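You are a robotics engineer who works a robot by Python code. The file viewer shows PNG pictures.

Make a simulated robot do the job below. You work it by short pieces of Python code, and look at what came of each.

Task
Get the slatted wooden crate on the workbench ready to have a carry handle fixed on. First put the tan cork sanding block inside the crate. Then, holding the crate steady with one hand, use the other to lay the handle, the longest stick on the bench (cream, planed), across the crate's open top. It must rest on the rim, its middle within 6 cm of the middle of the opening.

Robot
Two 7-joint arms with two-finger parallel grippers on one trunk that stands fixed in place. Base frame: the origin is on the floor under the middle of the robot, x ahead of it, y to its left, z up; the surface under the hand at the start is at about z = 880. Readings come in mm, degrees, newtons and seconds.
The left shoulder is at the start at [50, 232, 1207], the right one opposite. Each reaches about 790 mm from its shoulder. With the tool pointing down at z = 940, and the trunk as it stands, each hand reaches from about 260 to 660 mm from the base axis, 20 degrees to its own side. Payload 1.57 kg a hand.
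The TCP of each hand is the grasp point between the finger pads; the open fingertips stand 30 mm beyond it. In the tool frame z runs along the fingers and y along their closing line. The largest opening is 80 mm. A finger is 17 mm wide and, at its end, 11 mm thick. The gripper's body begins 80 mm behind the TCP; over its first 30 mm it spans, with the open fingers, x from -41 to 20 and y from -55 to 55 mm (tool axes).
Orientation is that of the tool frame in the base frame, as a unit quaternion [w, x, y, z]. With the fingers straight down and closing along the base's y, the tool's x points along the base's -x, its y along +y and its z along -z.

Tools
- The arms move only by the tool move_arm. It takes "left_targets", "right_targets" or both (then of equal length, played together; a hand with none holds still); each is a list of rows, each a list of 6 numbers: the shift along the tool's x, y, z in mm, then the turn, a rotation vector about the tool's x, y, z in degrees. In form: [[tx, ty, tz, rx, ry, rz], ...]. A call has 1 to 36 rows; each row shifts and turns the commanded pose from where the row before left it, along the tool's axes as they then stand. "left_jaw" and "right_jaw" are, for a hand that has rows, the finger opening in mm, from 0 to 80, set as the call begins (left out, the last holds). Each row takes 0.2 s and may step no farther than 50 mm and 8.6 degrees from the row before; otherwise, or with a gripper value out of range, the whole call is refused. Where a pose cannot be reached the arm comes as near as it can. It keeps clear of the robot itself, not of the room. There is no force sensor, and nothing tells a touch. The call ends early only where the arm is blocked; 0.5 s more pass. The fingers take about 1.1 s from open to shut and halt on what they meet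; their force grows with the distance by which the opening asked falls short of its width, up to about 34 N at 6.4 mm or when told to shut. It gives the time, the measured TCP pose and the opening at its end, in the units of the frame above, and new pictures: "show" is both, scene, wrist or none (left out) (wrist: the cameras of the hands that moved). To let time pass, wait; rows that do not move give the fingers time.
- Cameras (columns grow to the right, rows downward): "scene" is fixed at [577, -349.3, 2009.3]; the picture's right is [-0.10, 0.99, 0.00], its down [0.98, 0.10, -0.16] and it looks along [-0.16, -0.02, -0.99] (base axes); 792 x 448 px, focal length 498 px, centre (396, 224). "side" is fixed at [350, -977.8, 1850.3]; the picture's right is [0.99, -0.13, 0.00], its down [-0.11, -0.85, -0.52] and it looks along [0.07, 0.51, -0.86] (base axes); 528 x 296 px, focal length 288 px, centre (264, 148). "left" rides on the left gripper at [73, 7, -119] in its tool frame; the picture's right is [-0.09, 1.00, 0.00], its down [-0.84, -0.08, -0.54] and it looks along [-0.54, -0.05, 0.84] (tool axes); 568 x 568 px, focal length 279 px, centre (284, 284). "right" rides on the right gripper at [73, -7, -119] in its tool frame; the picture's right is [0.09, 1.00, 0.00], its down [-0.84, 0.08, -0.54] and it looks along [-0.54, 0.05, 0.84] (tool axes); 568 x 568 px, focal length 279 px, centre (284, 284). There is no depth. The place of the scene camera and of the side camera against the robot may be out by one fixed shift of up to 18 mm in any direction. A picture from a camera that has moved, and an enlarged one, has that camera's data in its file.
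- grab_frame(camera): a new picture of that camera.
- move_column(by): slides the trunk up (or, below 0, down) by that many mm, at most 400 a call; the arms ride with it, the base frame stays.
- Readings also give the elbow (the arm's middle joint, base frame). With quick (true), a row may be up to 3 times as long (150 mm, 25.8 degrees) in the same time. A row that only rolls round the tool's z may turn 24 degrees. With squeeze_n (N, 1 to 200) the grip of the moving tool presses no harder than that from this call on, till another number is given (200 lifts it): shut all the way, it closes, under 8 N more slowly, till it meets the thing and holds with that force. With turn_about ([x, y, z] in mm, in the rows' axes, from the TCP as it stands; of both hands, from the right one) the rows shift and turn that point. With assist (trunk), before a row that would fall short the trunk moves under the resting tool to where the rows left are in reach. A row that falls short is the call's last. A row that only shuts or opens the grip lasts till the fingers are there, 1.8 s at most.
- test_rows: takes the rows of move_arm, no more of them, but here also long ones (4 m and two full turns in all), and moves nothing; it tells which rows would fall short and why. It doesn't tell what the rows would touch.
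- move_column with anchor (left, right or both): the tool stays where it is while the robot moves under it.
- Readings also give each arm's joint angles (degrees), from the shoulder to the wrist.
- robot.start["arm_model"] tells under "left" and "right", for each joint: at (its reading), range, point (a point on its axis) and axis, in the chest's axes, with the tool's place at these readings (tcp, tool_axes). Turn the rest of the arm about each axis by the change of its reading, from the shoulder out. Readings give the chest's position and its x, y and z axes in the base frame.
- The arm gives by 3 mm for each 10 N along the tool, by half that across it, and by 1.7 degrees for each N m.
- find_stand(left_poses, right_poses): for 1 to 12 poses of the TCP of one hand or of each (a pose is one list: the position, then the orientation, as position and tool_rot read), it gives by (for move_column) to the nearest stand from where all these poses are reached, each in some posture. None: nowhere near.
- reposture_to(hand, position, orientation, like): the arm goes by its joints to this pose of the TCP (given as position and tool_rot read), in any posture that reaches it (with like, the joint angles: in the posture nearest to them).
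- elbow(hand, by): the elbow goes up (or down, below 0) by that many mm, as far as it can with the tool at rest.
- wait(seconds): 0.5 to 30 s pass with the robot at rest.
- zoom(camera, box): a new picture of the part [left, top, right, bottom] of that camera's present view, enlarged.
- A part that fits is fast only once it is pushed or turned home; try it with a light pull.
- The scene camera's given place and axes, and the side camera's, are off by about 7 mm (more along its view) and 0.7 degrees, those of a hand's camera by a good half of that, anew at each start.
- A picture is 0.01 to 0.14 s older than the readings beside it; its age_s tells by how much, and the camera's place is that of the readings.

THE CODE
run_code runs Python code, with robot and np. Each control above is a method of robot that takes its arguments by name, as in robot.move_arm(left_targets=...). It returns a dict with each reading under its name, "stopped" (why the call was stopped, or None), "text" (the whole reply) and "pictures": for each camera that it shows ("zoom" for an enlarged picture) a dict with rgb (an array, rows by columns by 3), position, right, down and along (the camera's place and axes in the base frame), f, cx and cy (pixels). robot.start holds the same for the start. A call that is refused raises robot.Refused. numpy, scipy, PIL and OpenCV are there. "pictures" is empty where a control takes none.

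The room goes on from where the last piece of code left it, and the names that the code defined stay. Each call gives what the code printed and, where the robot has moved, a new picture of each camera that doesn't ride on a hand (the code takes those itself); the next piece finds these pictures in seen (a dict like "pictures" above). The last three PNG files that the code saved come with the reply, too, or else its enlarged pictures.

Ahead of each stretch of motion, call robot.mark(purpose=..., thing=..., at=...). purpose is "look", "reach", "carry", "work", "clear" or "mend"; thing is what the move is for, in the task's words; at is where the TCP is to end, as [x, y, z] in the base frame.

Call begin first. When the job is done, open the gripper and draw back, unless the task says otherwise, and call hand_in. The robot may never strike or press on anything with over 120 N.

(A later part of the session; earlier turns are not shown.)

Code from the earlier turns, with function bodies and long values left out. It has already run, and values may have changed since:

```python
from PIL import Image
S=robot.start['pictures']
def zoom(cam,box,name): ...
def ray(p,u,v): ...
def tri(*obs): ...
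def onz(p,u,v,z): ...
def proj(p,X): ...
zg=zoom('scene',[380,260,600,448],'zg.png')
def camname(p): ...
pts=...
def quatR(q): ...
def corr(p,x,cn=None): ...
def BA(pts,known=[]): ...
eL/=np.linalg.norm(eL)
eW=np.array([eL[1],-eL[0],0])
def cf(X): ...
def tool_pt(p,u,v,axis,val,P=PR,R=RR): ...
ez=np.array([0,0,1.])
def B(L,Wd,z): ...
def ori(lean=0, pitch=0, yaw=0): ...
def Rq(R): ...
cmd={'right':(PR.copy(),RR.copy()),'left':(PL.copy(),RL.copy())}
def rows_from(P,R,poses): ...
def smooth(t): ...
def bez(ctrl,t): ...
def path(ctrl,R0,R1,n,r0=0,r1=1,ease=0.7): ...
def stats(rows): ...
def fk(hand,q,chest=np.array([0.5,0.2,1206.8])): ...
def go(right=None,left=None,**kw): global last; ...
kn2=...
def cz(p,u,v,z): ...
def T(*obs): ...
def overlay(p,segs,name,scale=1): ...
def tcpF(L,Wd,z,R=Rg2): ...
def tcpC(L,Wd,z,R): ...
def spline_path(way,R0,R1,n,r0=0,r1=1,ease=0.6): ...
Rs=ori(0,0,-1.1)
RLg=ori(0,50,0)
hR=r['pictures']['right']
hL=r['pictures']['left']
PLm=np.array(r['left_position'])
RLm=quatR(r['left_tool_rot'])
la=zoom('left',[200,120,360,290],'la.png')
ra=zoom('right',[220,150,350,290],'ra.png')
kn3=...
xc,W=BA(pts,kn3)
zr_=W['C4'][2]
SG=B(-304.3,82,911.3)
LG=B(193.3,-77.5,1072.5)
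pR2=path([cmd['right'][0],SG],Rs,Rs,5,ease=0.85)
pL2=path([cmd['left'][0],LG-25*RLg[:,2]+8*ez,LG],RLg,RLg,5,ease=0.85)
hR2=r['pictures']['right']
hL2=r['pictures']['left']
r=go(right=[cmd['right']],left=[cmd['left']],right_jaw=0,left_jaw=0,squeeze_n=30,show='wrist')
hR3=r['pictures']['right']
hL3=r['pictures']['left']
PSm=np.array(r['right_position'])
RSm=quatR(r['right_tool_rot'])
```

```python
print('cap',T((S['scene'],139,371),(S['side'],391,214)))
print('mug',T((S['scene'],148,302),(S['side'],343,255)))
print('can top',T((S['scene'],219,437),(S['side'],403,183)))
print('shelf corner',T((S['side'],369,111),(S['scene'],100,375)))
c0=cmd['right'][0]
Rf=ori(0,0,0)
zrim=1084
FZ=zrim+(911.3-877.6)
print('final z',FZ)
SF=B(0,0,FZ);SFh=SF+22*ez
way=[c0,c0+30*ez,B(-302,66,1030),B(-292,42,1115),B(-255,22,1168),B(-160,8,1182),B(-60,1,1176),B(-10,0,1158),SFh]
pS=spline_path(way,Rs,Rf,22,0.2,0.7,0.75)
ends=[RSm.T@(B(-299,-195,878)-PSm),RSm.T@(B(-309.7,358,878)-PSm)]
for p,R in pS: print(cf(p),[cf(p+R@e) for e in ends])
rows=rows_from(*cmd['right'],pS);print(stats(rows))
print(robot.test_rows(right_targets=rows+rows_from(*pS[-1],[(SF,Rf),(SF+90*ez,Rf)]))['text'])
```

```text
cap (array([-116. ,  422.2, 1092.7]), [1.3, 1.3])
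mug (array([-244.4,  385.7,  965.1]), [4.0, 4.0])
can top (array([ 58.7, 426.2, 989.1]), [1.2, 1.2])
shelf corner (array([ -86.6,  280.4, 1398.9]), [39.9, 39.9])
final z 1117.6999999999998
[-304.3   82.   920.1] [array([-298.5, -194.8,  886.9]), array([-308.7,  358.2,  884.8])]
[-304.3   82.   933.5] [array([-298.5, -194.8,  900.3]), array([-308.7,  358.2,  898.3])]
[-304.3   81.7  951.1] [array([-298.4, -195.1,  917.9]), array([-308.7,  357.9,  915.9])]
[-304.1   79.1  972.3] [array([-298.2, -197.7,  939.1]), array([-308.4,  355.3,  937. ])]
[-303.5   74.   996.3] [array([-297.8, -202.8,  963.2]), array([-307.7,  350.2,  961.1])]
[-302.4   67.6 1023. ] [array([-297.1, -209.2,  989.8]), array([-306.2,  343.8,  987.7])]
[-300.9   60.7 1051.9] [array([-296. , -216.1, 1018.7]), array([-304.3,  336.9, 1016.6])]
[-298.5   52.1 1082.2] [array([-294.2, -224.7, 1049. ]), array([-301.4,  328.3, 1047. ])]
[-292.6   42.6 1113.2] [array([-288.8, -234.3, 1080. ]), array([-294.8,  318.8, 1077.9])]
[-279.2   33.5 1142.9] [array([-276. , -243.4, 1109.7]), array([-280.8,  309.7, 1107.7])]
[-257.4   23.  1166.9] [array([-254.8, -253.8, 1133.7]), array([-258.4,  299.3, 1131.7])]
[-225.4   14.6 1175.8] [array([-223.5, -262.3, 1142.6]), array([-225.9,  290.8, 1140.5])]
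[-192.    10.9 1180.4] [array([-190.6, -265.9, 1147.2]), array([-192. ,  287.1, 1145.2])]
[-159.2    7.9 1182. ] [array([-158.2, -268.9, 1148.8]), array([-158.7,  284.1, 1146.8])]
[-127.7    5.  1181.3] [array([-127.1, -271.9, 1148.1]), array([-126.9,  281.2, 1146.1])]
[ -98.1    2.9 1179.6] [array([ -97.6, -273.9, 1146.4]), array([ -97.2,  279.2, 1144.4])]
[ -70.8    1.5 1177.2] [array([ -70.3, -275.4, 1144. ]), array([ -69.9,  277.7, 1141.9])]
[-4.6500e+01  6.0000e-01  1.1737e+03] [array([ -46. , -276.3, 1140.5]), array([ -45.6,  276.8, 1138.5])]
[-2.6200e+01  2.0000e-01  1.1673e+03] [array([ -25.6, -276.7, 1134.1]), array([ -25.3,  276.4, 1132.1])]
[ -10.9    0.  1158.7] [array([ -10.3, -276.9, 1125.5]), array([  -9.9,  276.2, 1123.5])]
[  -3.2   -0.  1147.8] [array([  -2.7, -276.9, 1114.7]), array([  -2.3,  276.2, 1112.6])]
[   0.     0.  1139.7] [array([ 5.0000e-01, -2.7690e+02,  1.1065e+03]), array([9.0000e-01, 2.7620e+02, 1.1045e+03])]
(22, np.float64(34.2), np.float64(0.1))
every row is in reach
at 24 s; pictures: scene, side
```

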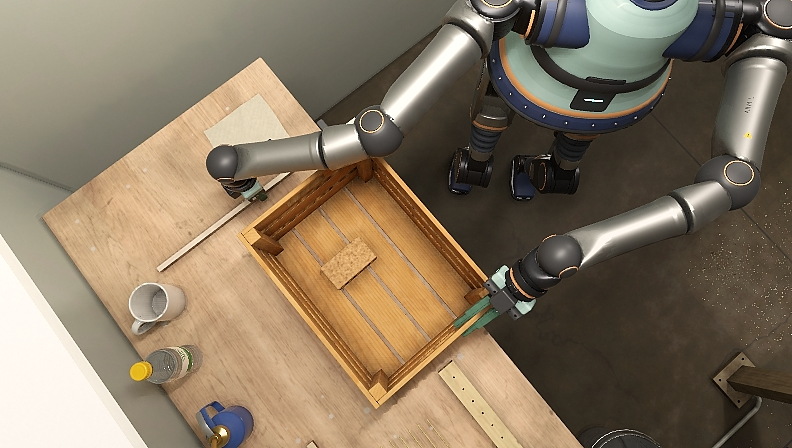

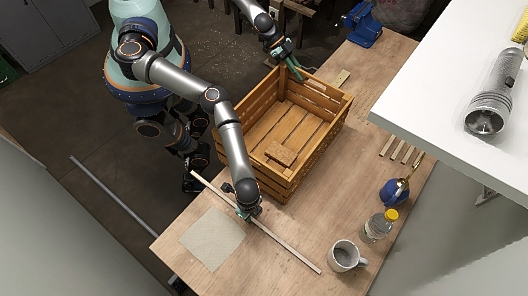

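```python
robot.mark(purpose='carry',thing='handle',at=SF.round(0).tolist())
r=go(right=pS,show='wrist')
hR4=r['pictures']['right'];hR4['cam']='right'
Image.fromarray(hR4['rgb']).save('hR4.png')
sf=zoom('side',[190,45,380,215],'sf.png')
sg=zoom('scene',[220,120,520,420],'sg.png')
```

```text
clock: 28.8
left_position: [589.6, -205.9, 1072.4]
left_tool_rot: [0.393, 0.337, 0.841, -0.157]
left_finger_gap: 9.1
left_joint angles: [95.4, -11.5, -99.8, 54.1, -104.8, 39.1, -146.1]
left_elbow: [331.2, 157.8, 1231.7]
right_position: [508.8, -399.6, 1138.9]
right_tool_rot: [0.002, 0.376, 0.927, 0.0]
right_finger_gap: 10.9
right_joint angles: [105.5, -12.9, 87.0, 65.7, 78.9, 101.8, 169.9]
right_elbow: [332.0, -187.6, 1288.7]
right joints allow a turn about the tool's z of: [0.0, -360.0]
trunk travel left (down, up): [-375.0, 68.0]
chest position: [0.9, 0.5, 1208.4]
chest axes: [[1.0, 0.0, -0.0002], [0.0, 1.0, -0.0003], [0.0002, 0.0003, 1.0]]
right cf [  -1.4    0.  1138.9] cmd [   0.     0.  1139.7] rot err [-0.09 -0.21  0.02] elbow cf [  27.6 -274.5 1288.7]
sf.png (296, 528, 3) {'position': array([ 350. , -977.8, 1850.3]), 'right': array([ 0.9918, -0.1281,  0.    ]), 'down': array([-0.1096, -0.8485, -0.5178]), 'along': array([ 0.0663,  0.5135, -0.8555]), 'f': 500.6, 'cx': 227.4, 'cy': 179.3, 'age_s': 0.09}
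sg.png (448, 792, 3) {'position': array([ 577. , -349.3, 2009.3]), 'right': array([-0.1049,  0.9945,  0.    ]), 'down': array([ 0.9816,  0.1035, -0.1605]), 'along': array([-0.1596, -0.0168, -0.987 ]), 'f': 743.0, 'cx': 434.8, 'cy': 155.3, 'age_s': 0.095}
at 29 s; pictures: scene, side, hR4.png, sf.png, sg.png
```

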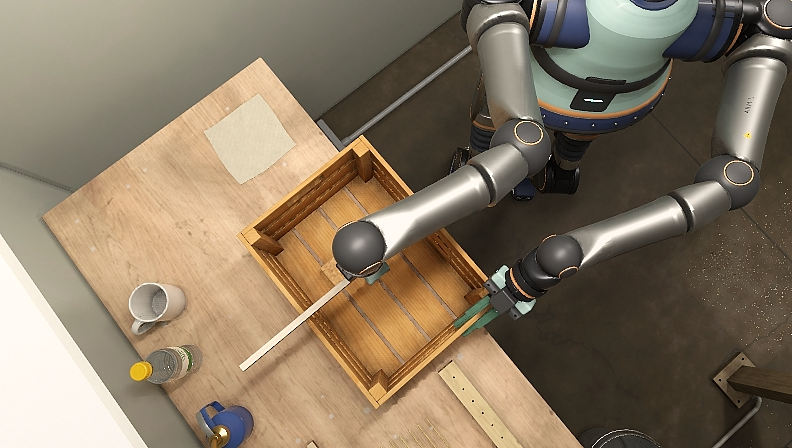

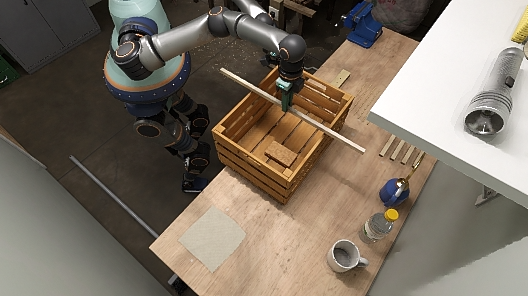

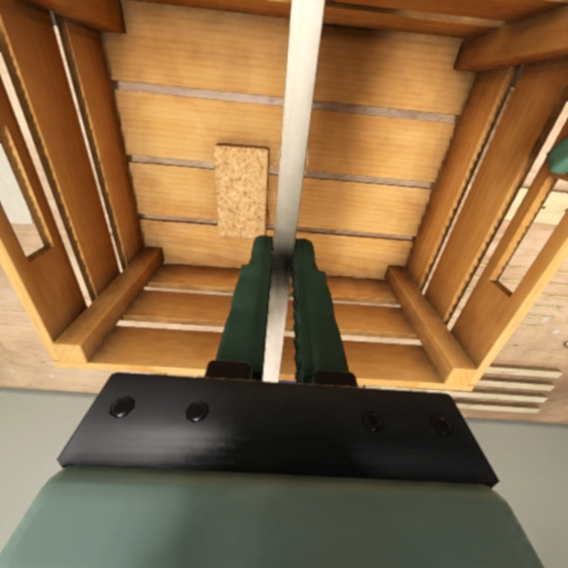

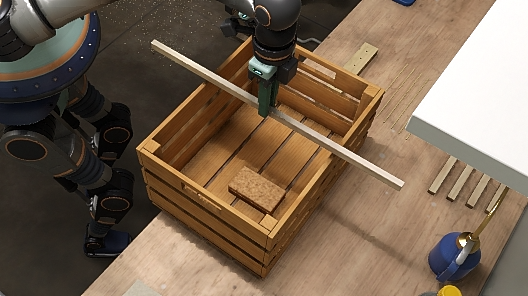

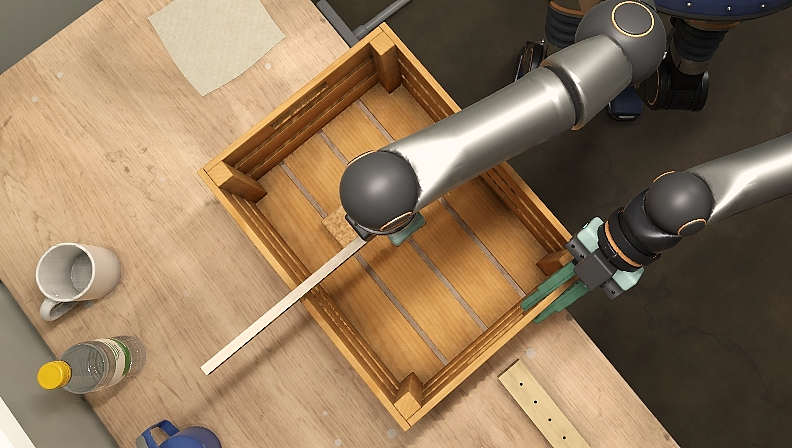

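```python
print('far end top',T((sg,204,371),(sf,402,183)))
print('near end top if z=1121',cz(sf,153,42,1121))
print('rim',T((sg,199,170),(sf,270,238)),T((sg,406,431),(sf,384,91)),T((sg,385,22),(sf,135,149)))
print('far rim from hand cam',T((hR4,54,364),(sg,199,170)),T((hR4,474,389),(sg,406,431)))
```

```text
far end top (array([  -1.8,  274.9, 1124.2]), [0.6, 0.6])
near end top if z=1121 [  -2.6 -274.3 1121. ]
rim (array([-200.3,  147.7, 1084.6]), [0.1, 0.1]) (array([ 199.5,  148.7, 1082.8]), [0.2, 0.2]) (array([-201.4, -149. , 1083.2]), [0.7, 0.7])
far rim from hand cam (array([-200.2,  147.6, 1085.2]), [0.2, 0.2]) (array([ 200. ,  147.9, 1084.9]), [1.0, 1.0])
at 29 s; pictures: none, as the robot has not moved
```

```python
SF=B(0,0,1116.8)
pD=path([cmd['right'][0],SF],Rf,Rf,4,ease=0.9)
robot.mark(purpose='carry',thing='handle',at=SF.round(0).tolist())
r=go(right=pD,show='wrist')
hR5=r['pictures']['right'];hR5['cam']='right'
sh=zoom('side',[300,100,380,170],'sh.png')
si=zoom('side',[215,60,295,130],'si.png')
l5=robot.grab_frame(camera='left')['pictures']['left'];Image.fromarray(np.hstack([hR5['rgb'],l5['rgb']])).save('both.png')
```

```text
clock: 29.9
left_position: [589.6, -205.9, 1072.4]
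left_tool_rot: [0.393, 0.337, 0.841, -0.157]
left_finger_gap: 9.1
left_joint angles: [95.3, -11.7, -99.8, 53.8, -104.7, 39.1, -146.3]
left_elbow: [337.6, 154.5, 1231.4]
right_position: [509.9, -399.2, 1122.5]
right_tool_rot: [0.003, 0.376, 0.927, 0.0]
right_finger_gap: 10.9
right_joint angles: [103.7, -13.8, 87.6, 67.7, 79.9, 100.0, 169.1]
right_elbow: [331.5, -183.3, 1279.6]
right joints allow a turn about the tool's z of: [0.0, -350.0]
trunk travel left (down, up): [-375.0, 68.0]
chest position: [-1.1, -0.6, 1208.1]
chest axes: [[1.0, 0.0, 0.0004], [0.0, 1.0, -0.0007], [-0.0004, 0.0007, 1.0]]
right cf [-4.0000e-01  6.0000e-01  1.1225e+03] cmd [   0.     0.  1116.8] rot err [-0.13 -0.32  0.02] elbow cf [  30.3 -277.8 1279.6]
sh.png (296, 528, 3) {'position': array([ 350. , -977.8, 1850.3]), 'right': array([ 0.9918, -0.1281,  0.    ]), 'down': array([-0.1096, -0.8485, -0.5178]), 'along': array([ 0.0663,  0.5135, -0.8555]), 'f': 1215.6, 'cx': -57.4, 'cy': 203.0, 'age_s': 0.102}
si.png (296, 528, 3) {'position': array([ 350. , -977.8, 1850.3]), 'right': array([ 0.9918, -0.1281,  0.    ]), 'down': array([-0.1096, -0.8485, -0.5178]), 'along': array([ 0.0663,  0.5135, -0.8555]), 'f': 1215.6, 'cx': 302.1, 'cy': 372.1, 'age_s': 0.102}
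at 30 s; pictures: scene, side, sh.png, si.png, both.png
```

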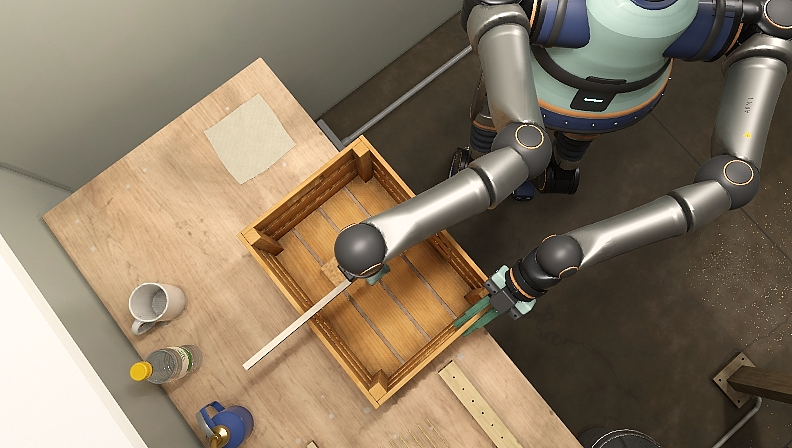

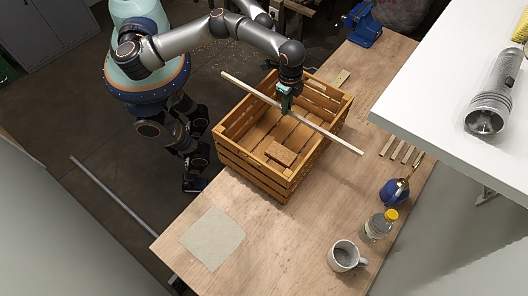

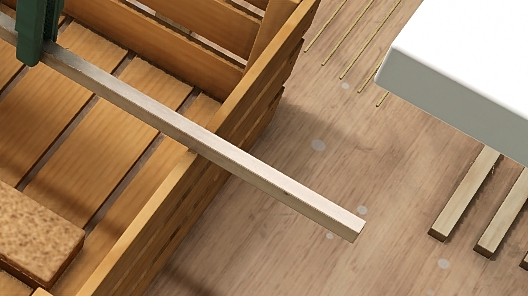

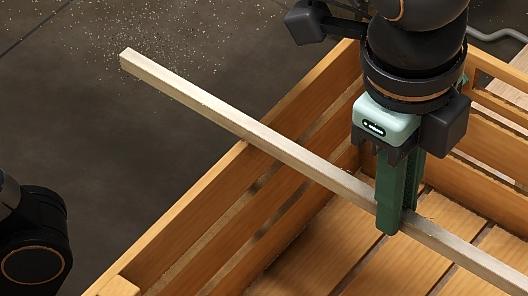

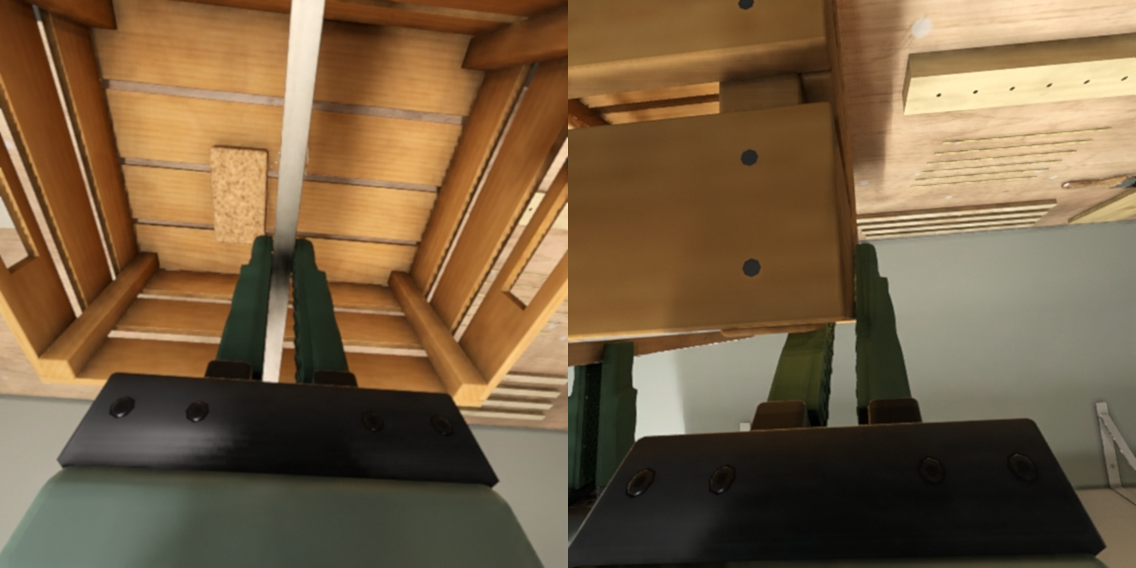

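```python
sj=zoom('scene',[225,285,345,385],'sj.png')
print(cz(sh,362,221,1104),cz(sh,353,241,1084),cz(si,125,50,1104),cz(si,121,68,1084))
print(robot.test_rows(right_targets=[[0,0,-4.5,0,0,0],[0,0,-30,0,0,0],[0,0,-30,0,0,0],[0,-30,-20,0,0,0]])['text'])
```

```text
sj.png (448, 792, 3) {'position': array([ 577. , -349.3, 2009.3]), 'right': array([-0.1049,  0.9945,  0.    ]), 'down': array([ 0.9816,  0.1035, -0.1605]), 'along': array([-0.1596, -0.0168, -0.987 ]), 'f': 2228.9, 'cx': 893.3, 'cy': -273.3, 'age_s': 0.106}
[   3.9  274.7 1104. ] [-7.000e-01  2.766e+02  1.084e+03] [   1.5 -276.6 1104. ] [  -2.4 -280.7 1084. ]
every row is in reach
at 30 s; pictures: scene, side, sj.png
```

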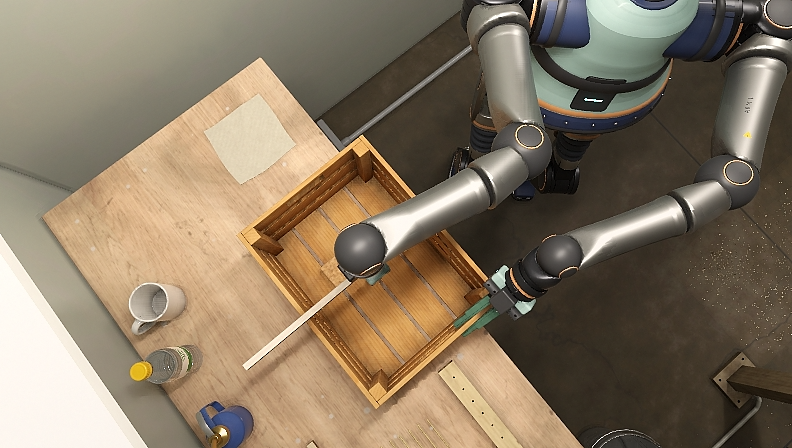

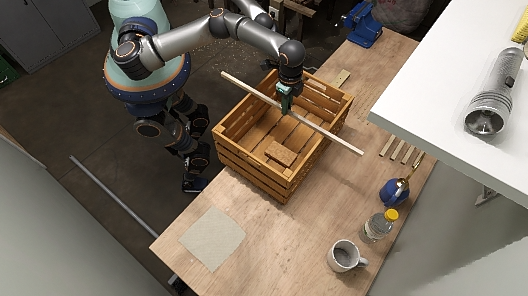

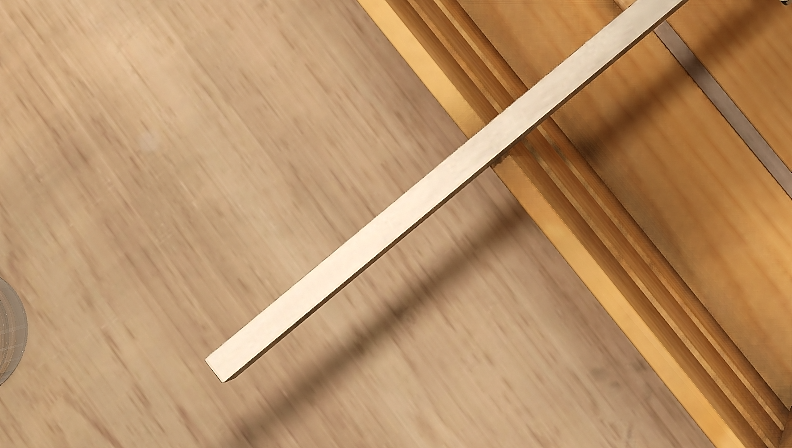

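```python
SU=B(0,0,1121.3)
pU=[(SU,Rf)]
pO=[(SU,Rf),(SU,Rf)]+spline_path([SU,B(-1,0,1160),B(-25,-8,1205),B(-100,-40,1235)],Rf,Rf,8)
print([cf(p) for p,R in pO])
t=robot.test_rows(right_targets=rows_from(*cmd['right'],pU+pO))['text'];print(t)
if 'every row' in t:
    robot.mark(purpose='carry',thing='handle',at=SU.round(0).tolist())
    r=go(right=pU)
    robot.mark(purpose='clear',thing='handle',at=pO[-1][0].round(0).tolist())
    r=go(right=pO,right_jaw=55,show='wrist')
    hR6=r['pictures']['right'];hR6['cam']='right';Image.fromarray(hR6['rgb']).save('hR6.png')
    sf=zoom('side',[190,45,380,215],'sf.png')
```

```text
[array([   0. ,    0. , 1121.3]), array([   0. ,    0. , 1121.3]), array([-1.0000e-01,  0.0000e+00,  1.1349e+03]), array([-8.0000e-01,  0.0000e+00,  1.1562e+03]), array([  -7.4,   -1.9, 1181.3]), array([ -23.9,   -7.6, 1204. ]), array([ -46.2,  -16.4, 1220.1]), array([ -68.6,  -26. , 1229.9]), array([ -87.6,  -34.4, 1234.1]), array([-100.,  -40., 1235.])]
every row is in reach
clock: 30.3
left_position: [589.6, -205.9, 1072.4]
left_tool_rot: [0.393, 0.337, 0.841, -0.157]
left_finger_gap: 9.1
left_joint angles: [95.4, -11.5, -99.8, 54.0, -104.8, 39.2, -146.1]
left_elbow: [332.5, 155.6, 1233.3]
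right_position: [509.4, -398.7, 1122.6]
right_tool_rot: [0.003, 0.376, 0.927, 0.0]
right_finger_gap: 10.9
right_joint angles: [103.8, -14.0, 87.6, 68.1, 79.9, 100.0, 168.9]
right_elbow: [334.0, -180.4, 1276.5]
right joints allow a turn about the tool's z of: [0.0, -350.0]
trunk travel left (down, up): [-375.0, 68.0]
chest position: [-0.6, -0.9, 1207.7]
chest axes: [[1.0, 0.0, -0.0001], [0.0, 1.0, -0.0005], [0.0001, 0.0005, 1.0]]
right cf [-4.0000e-01 -1.0000e-01  1.1226e+03] cmd [   0.     0.  1121.3] rot err [-0.13 -0.32  0.02] elbow cf [  34.2 -278.  1276.5]
clock: 33.4
left_position: [589.6, -205.9, 1072.4]
left_tool_rot: [0.393, 0.337, 0.841, -0.157]
left_finger_gap: 9.1
left_joint angles: [95.5, -11.5, -99.7, 54.1, -104.6, 39.3, -146.2]
left_elbow: [333.6, 155.7, 1229.5]
right_position: [410.2, -442.3, 1234.8]
right_tool_rot: [0.003, 0.376, 0.927, 0.0]
right_finger_gap: 55.0
right_joint angles: [117.0, -11.0, 80.3, 76.7, 66.7, 109.3, 152.2]
right_elbow: [307.6, -195.4, 1340.5]
right joints allow a turn about the tool's z of: [20.0, -360.0]
trunk travel left (down, up): [-375.0, 68.0]
chest position: [0.9, 1.3, 1206.2]
chest axes: [[1.0, 0.0, -0.0002], [0.0, 1.0, -0.0004], [0.0002, 0.0004, 1.0]]
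right cf [-100.7  -41.  1234.8] cmd [-100.  -40. 1235.] rot err [-0.13 -0.32  0.02] elbow cf [   5.  -286.5 1340.5]
sf.png (296, 528, 3) {'position': array([ 350. , -977.8, 1850.3]), 'right': array([ 0.9918, -0.1281,  0.    ]), 'down': array([-0.1096, -0.8485, -0.5178]), 'along': array([ 0.0663,  0.5135, -0.8555]), 'f': 500.6, 'cx': 227.4, 'cy': 179.3, 'age_s': 0.12}
at 33 s; pictures: scene, side, hR6.png, sf.png
```

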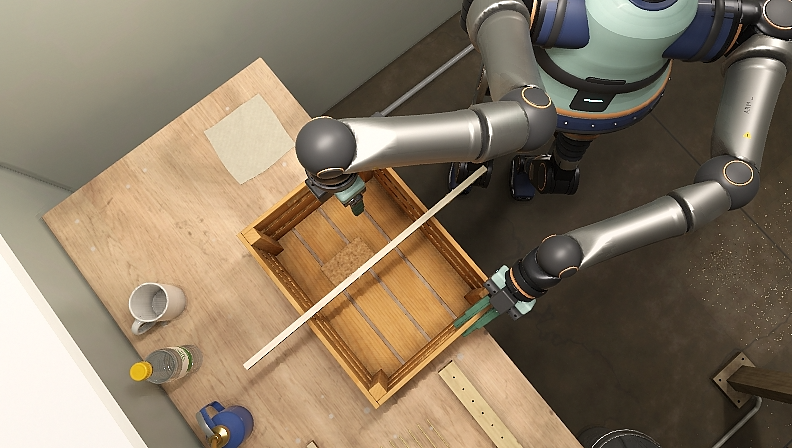

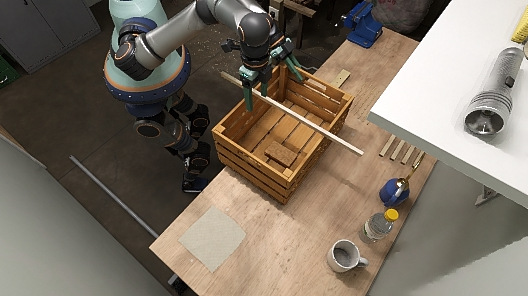

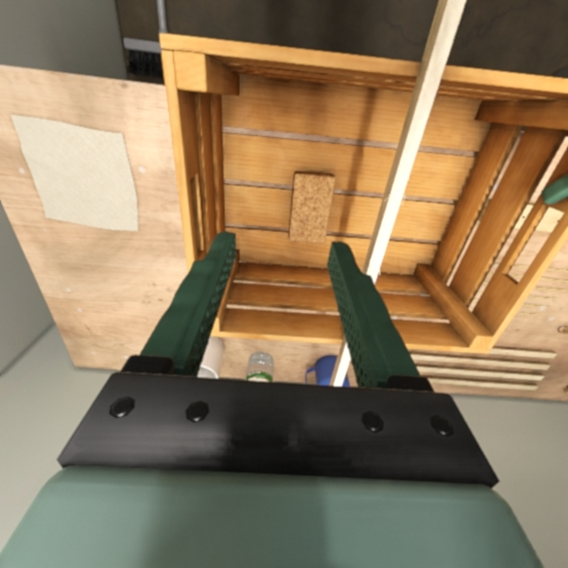

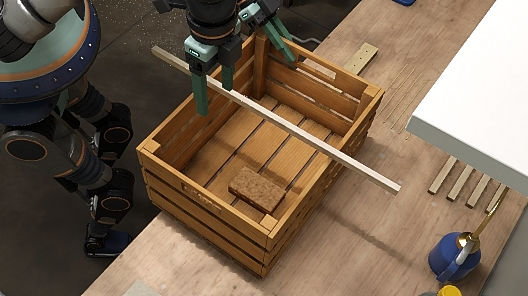

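```python
c0=cmd['left'][0]
pLo=[cmd['left'],cmd['left']]+spline_path([c0,c0+28*ez-14*eW,c0+65*ez-50*eW,c0+115*ez-125*eW+10*eL],RLg,RLg,8)
t=robot.test_rows(left_targets=rows_from(*cmd['left'],pLo))['text'];print(t)
if 'every row' in t:
    robot.mark(purpose='clear',thing='crate',at=pLo[-1][0].round(0).tolist())
    r=go(left=pLo,left_jaw=50)
    sf=zoom('side',[190,45,380,215],'sf.png')
    sg=zoom('scene',[220,120,520,420],'sg.png')
```

```text
every row is in reach
clock: 36.5
left_position: [505.0, -112.8, 1190.2]
left_tool_rot: [0.393, 0.341, 0.839, -0.16]
left_finger_gap: 50.2
left_joint angles: [112.3, 12.6, -93.5, 93.1, -103.0, 51.8, -132.0]
left_elbow: [320.5, 278.7, 1314.6]
right_position: [410.5, -442.5, 1234.5]
right_tool_rot: [0.002, 0.376, 0.927, 0.0]
right_finger_gap: 55.0
right_joint angles: [116.9, -11.0, 80.3, 76.6, 66.7, 109.3, 152.3]
right_elbow: [312.0, -197.8, 1343.6]
left joints allow a turn about the tool's z of: [40.0, -340.0]
trunk travel left (down, up): [-375.0, 68.0]
chest position: [0.8, 1.0, 1206.2]
chest axes: [[1.0, 0.0, -0.0001], [0.0, 1.0, 0.0], [0.0001, 0.0, 1.0]]
left cf [ 201.8 -202.4 1190.2] cmd [ 203.3 -202.5 1187.5] rot err [ 0.1  -0.21  0.05] elbow cf [ 354.3 -607.4 1314.6]
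sf.png (296, 528, 3) {'position': array([ 350. , -977.8, 1850.3]), 'right': array([ 0.9918, -0.1281,  0.    ]), 'down': array([-0.1096, -0.8485, -0.5178]), 'along': array([ 0.0663,  0.5135, -0.8555]), 'f': 500.6, 'cx': 227.4, 'cy': 179.3, 'age_s': 0.073}
sg.png (448, 792, 3) {'position': array([ 577. , -349.3, 2009.3]), 'right': array([-0.1049,  0.9945,  0.    ]), 'down': array([ 0.9816,  0.1035, -0.1605]), 'along': array([-0.1596, -0.0168, -0.987 ]), 'f': 743.0, 'cx': 434.8, 'cy': 155.3, 'age_s': 0.077}
at 37 s; pictures: scene, side, sf.png, sg.png
```

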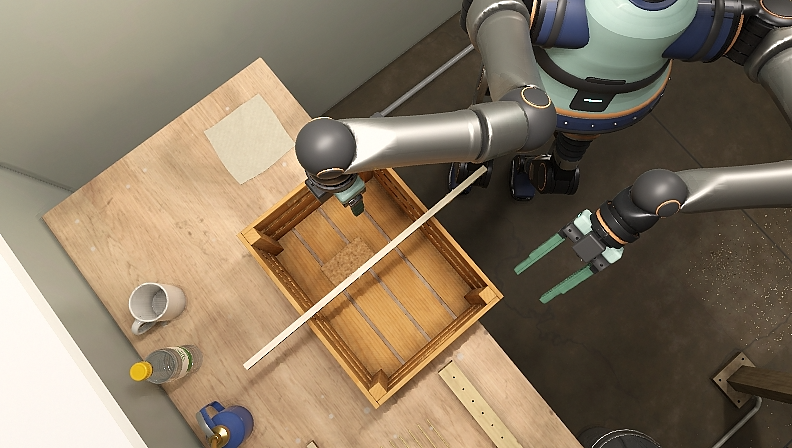

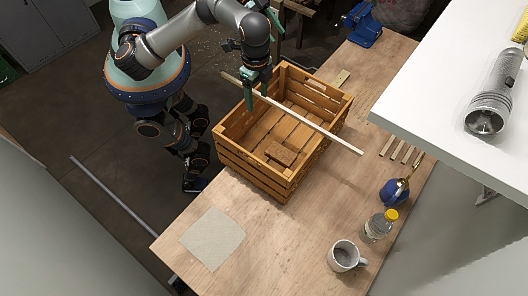

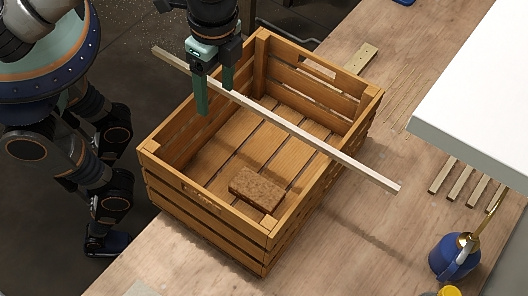

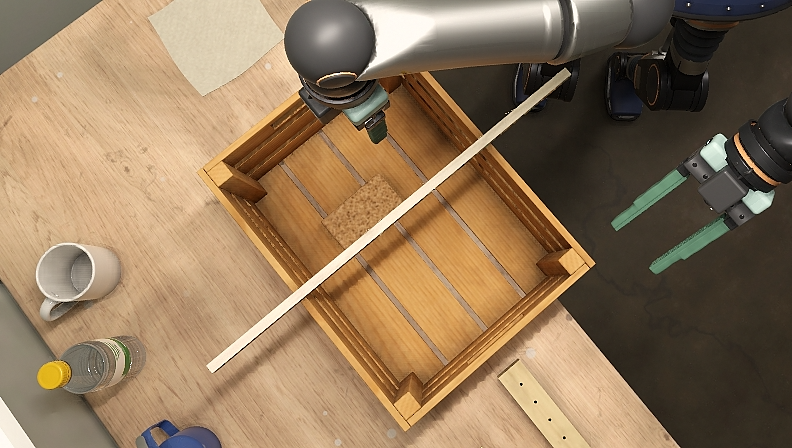

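```python
a=T((sg,210,369),(sf,399,187));b=T((sg,568,72),(sf,154,47));print(a,b,'middle',(a[0]+b[0])/2)
c2=T((sg,199,170),(sf,270,238))[0];c4=T((sg,596,264),(sf,260,27))[0];print(c2,c4,'crate middle',(c2+c4)/2)
```

```text
(array([-6.0000e-01,  2.7360e+02,  1.1081e+03]), [0.1, 0.1]) (array([ 1.0000e-01, -2.7670e+02,  1.1041e+03]), [0.1, 0.1]) middle [-2.5000e-01 -1.5500e+00  1.1061e+03]
[-200.3  147.7 1084.6] [ 198.8 -150.2 1083.4] crate middle [-7.500e-01 -1.250e+00  1.084e+03]
at 37 s; pictures: none, as the robot has not moved
```

Request:
hand_in()

```text
Handed in.
```

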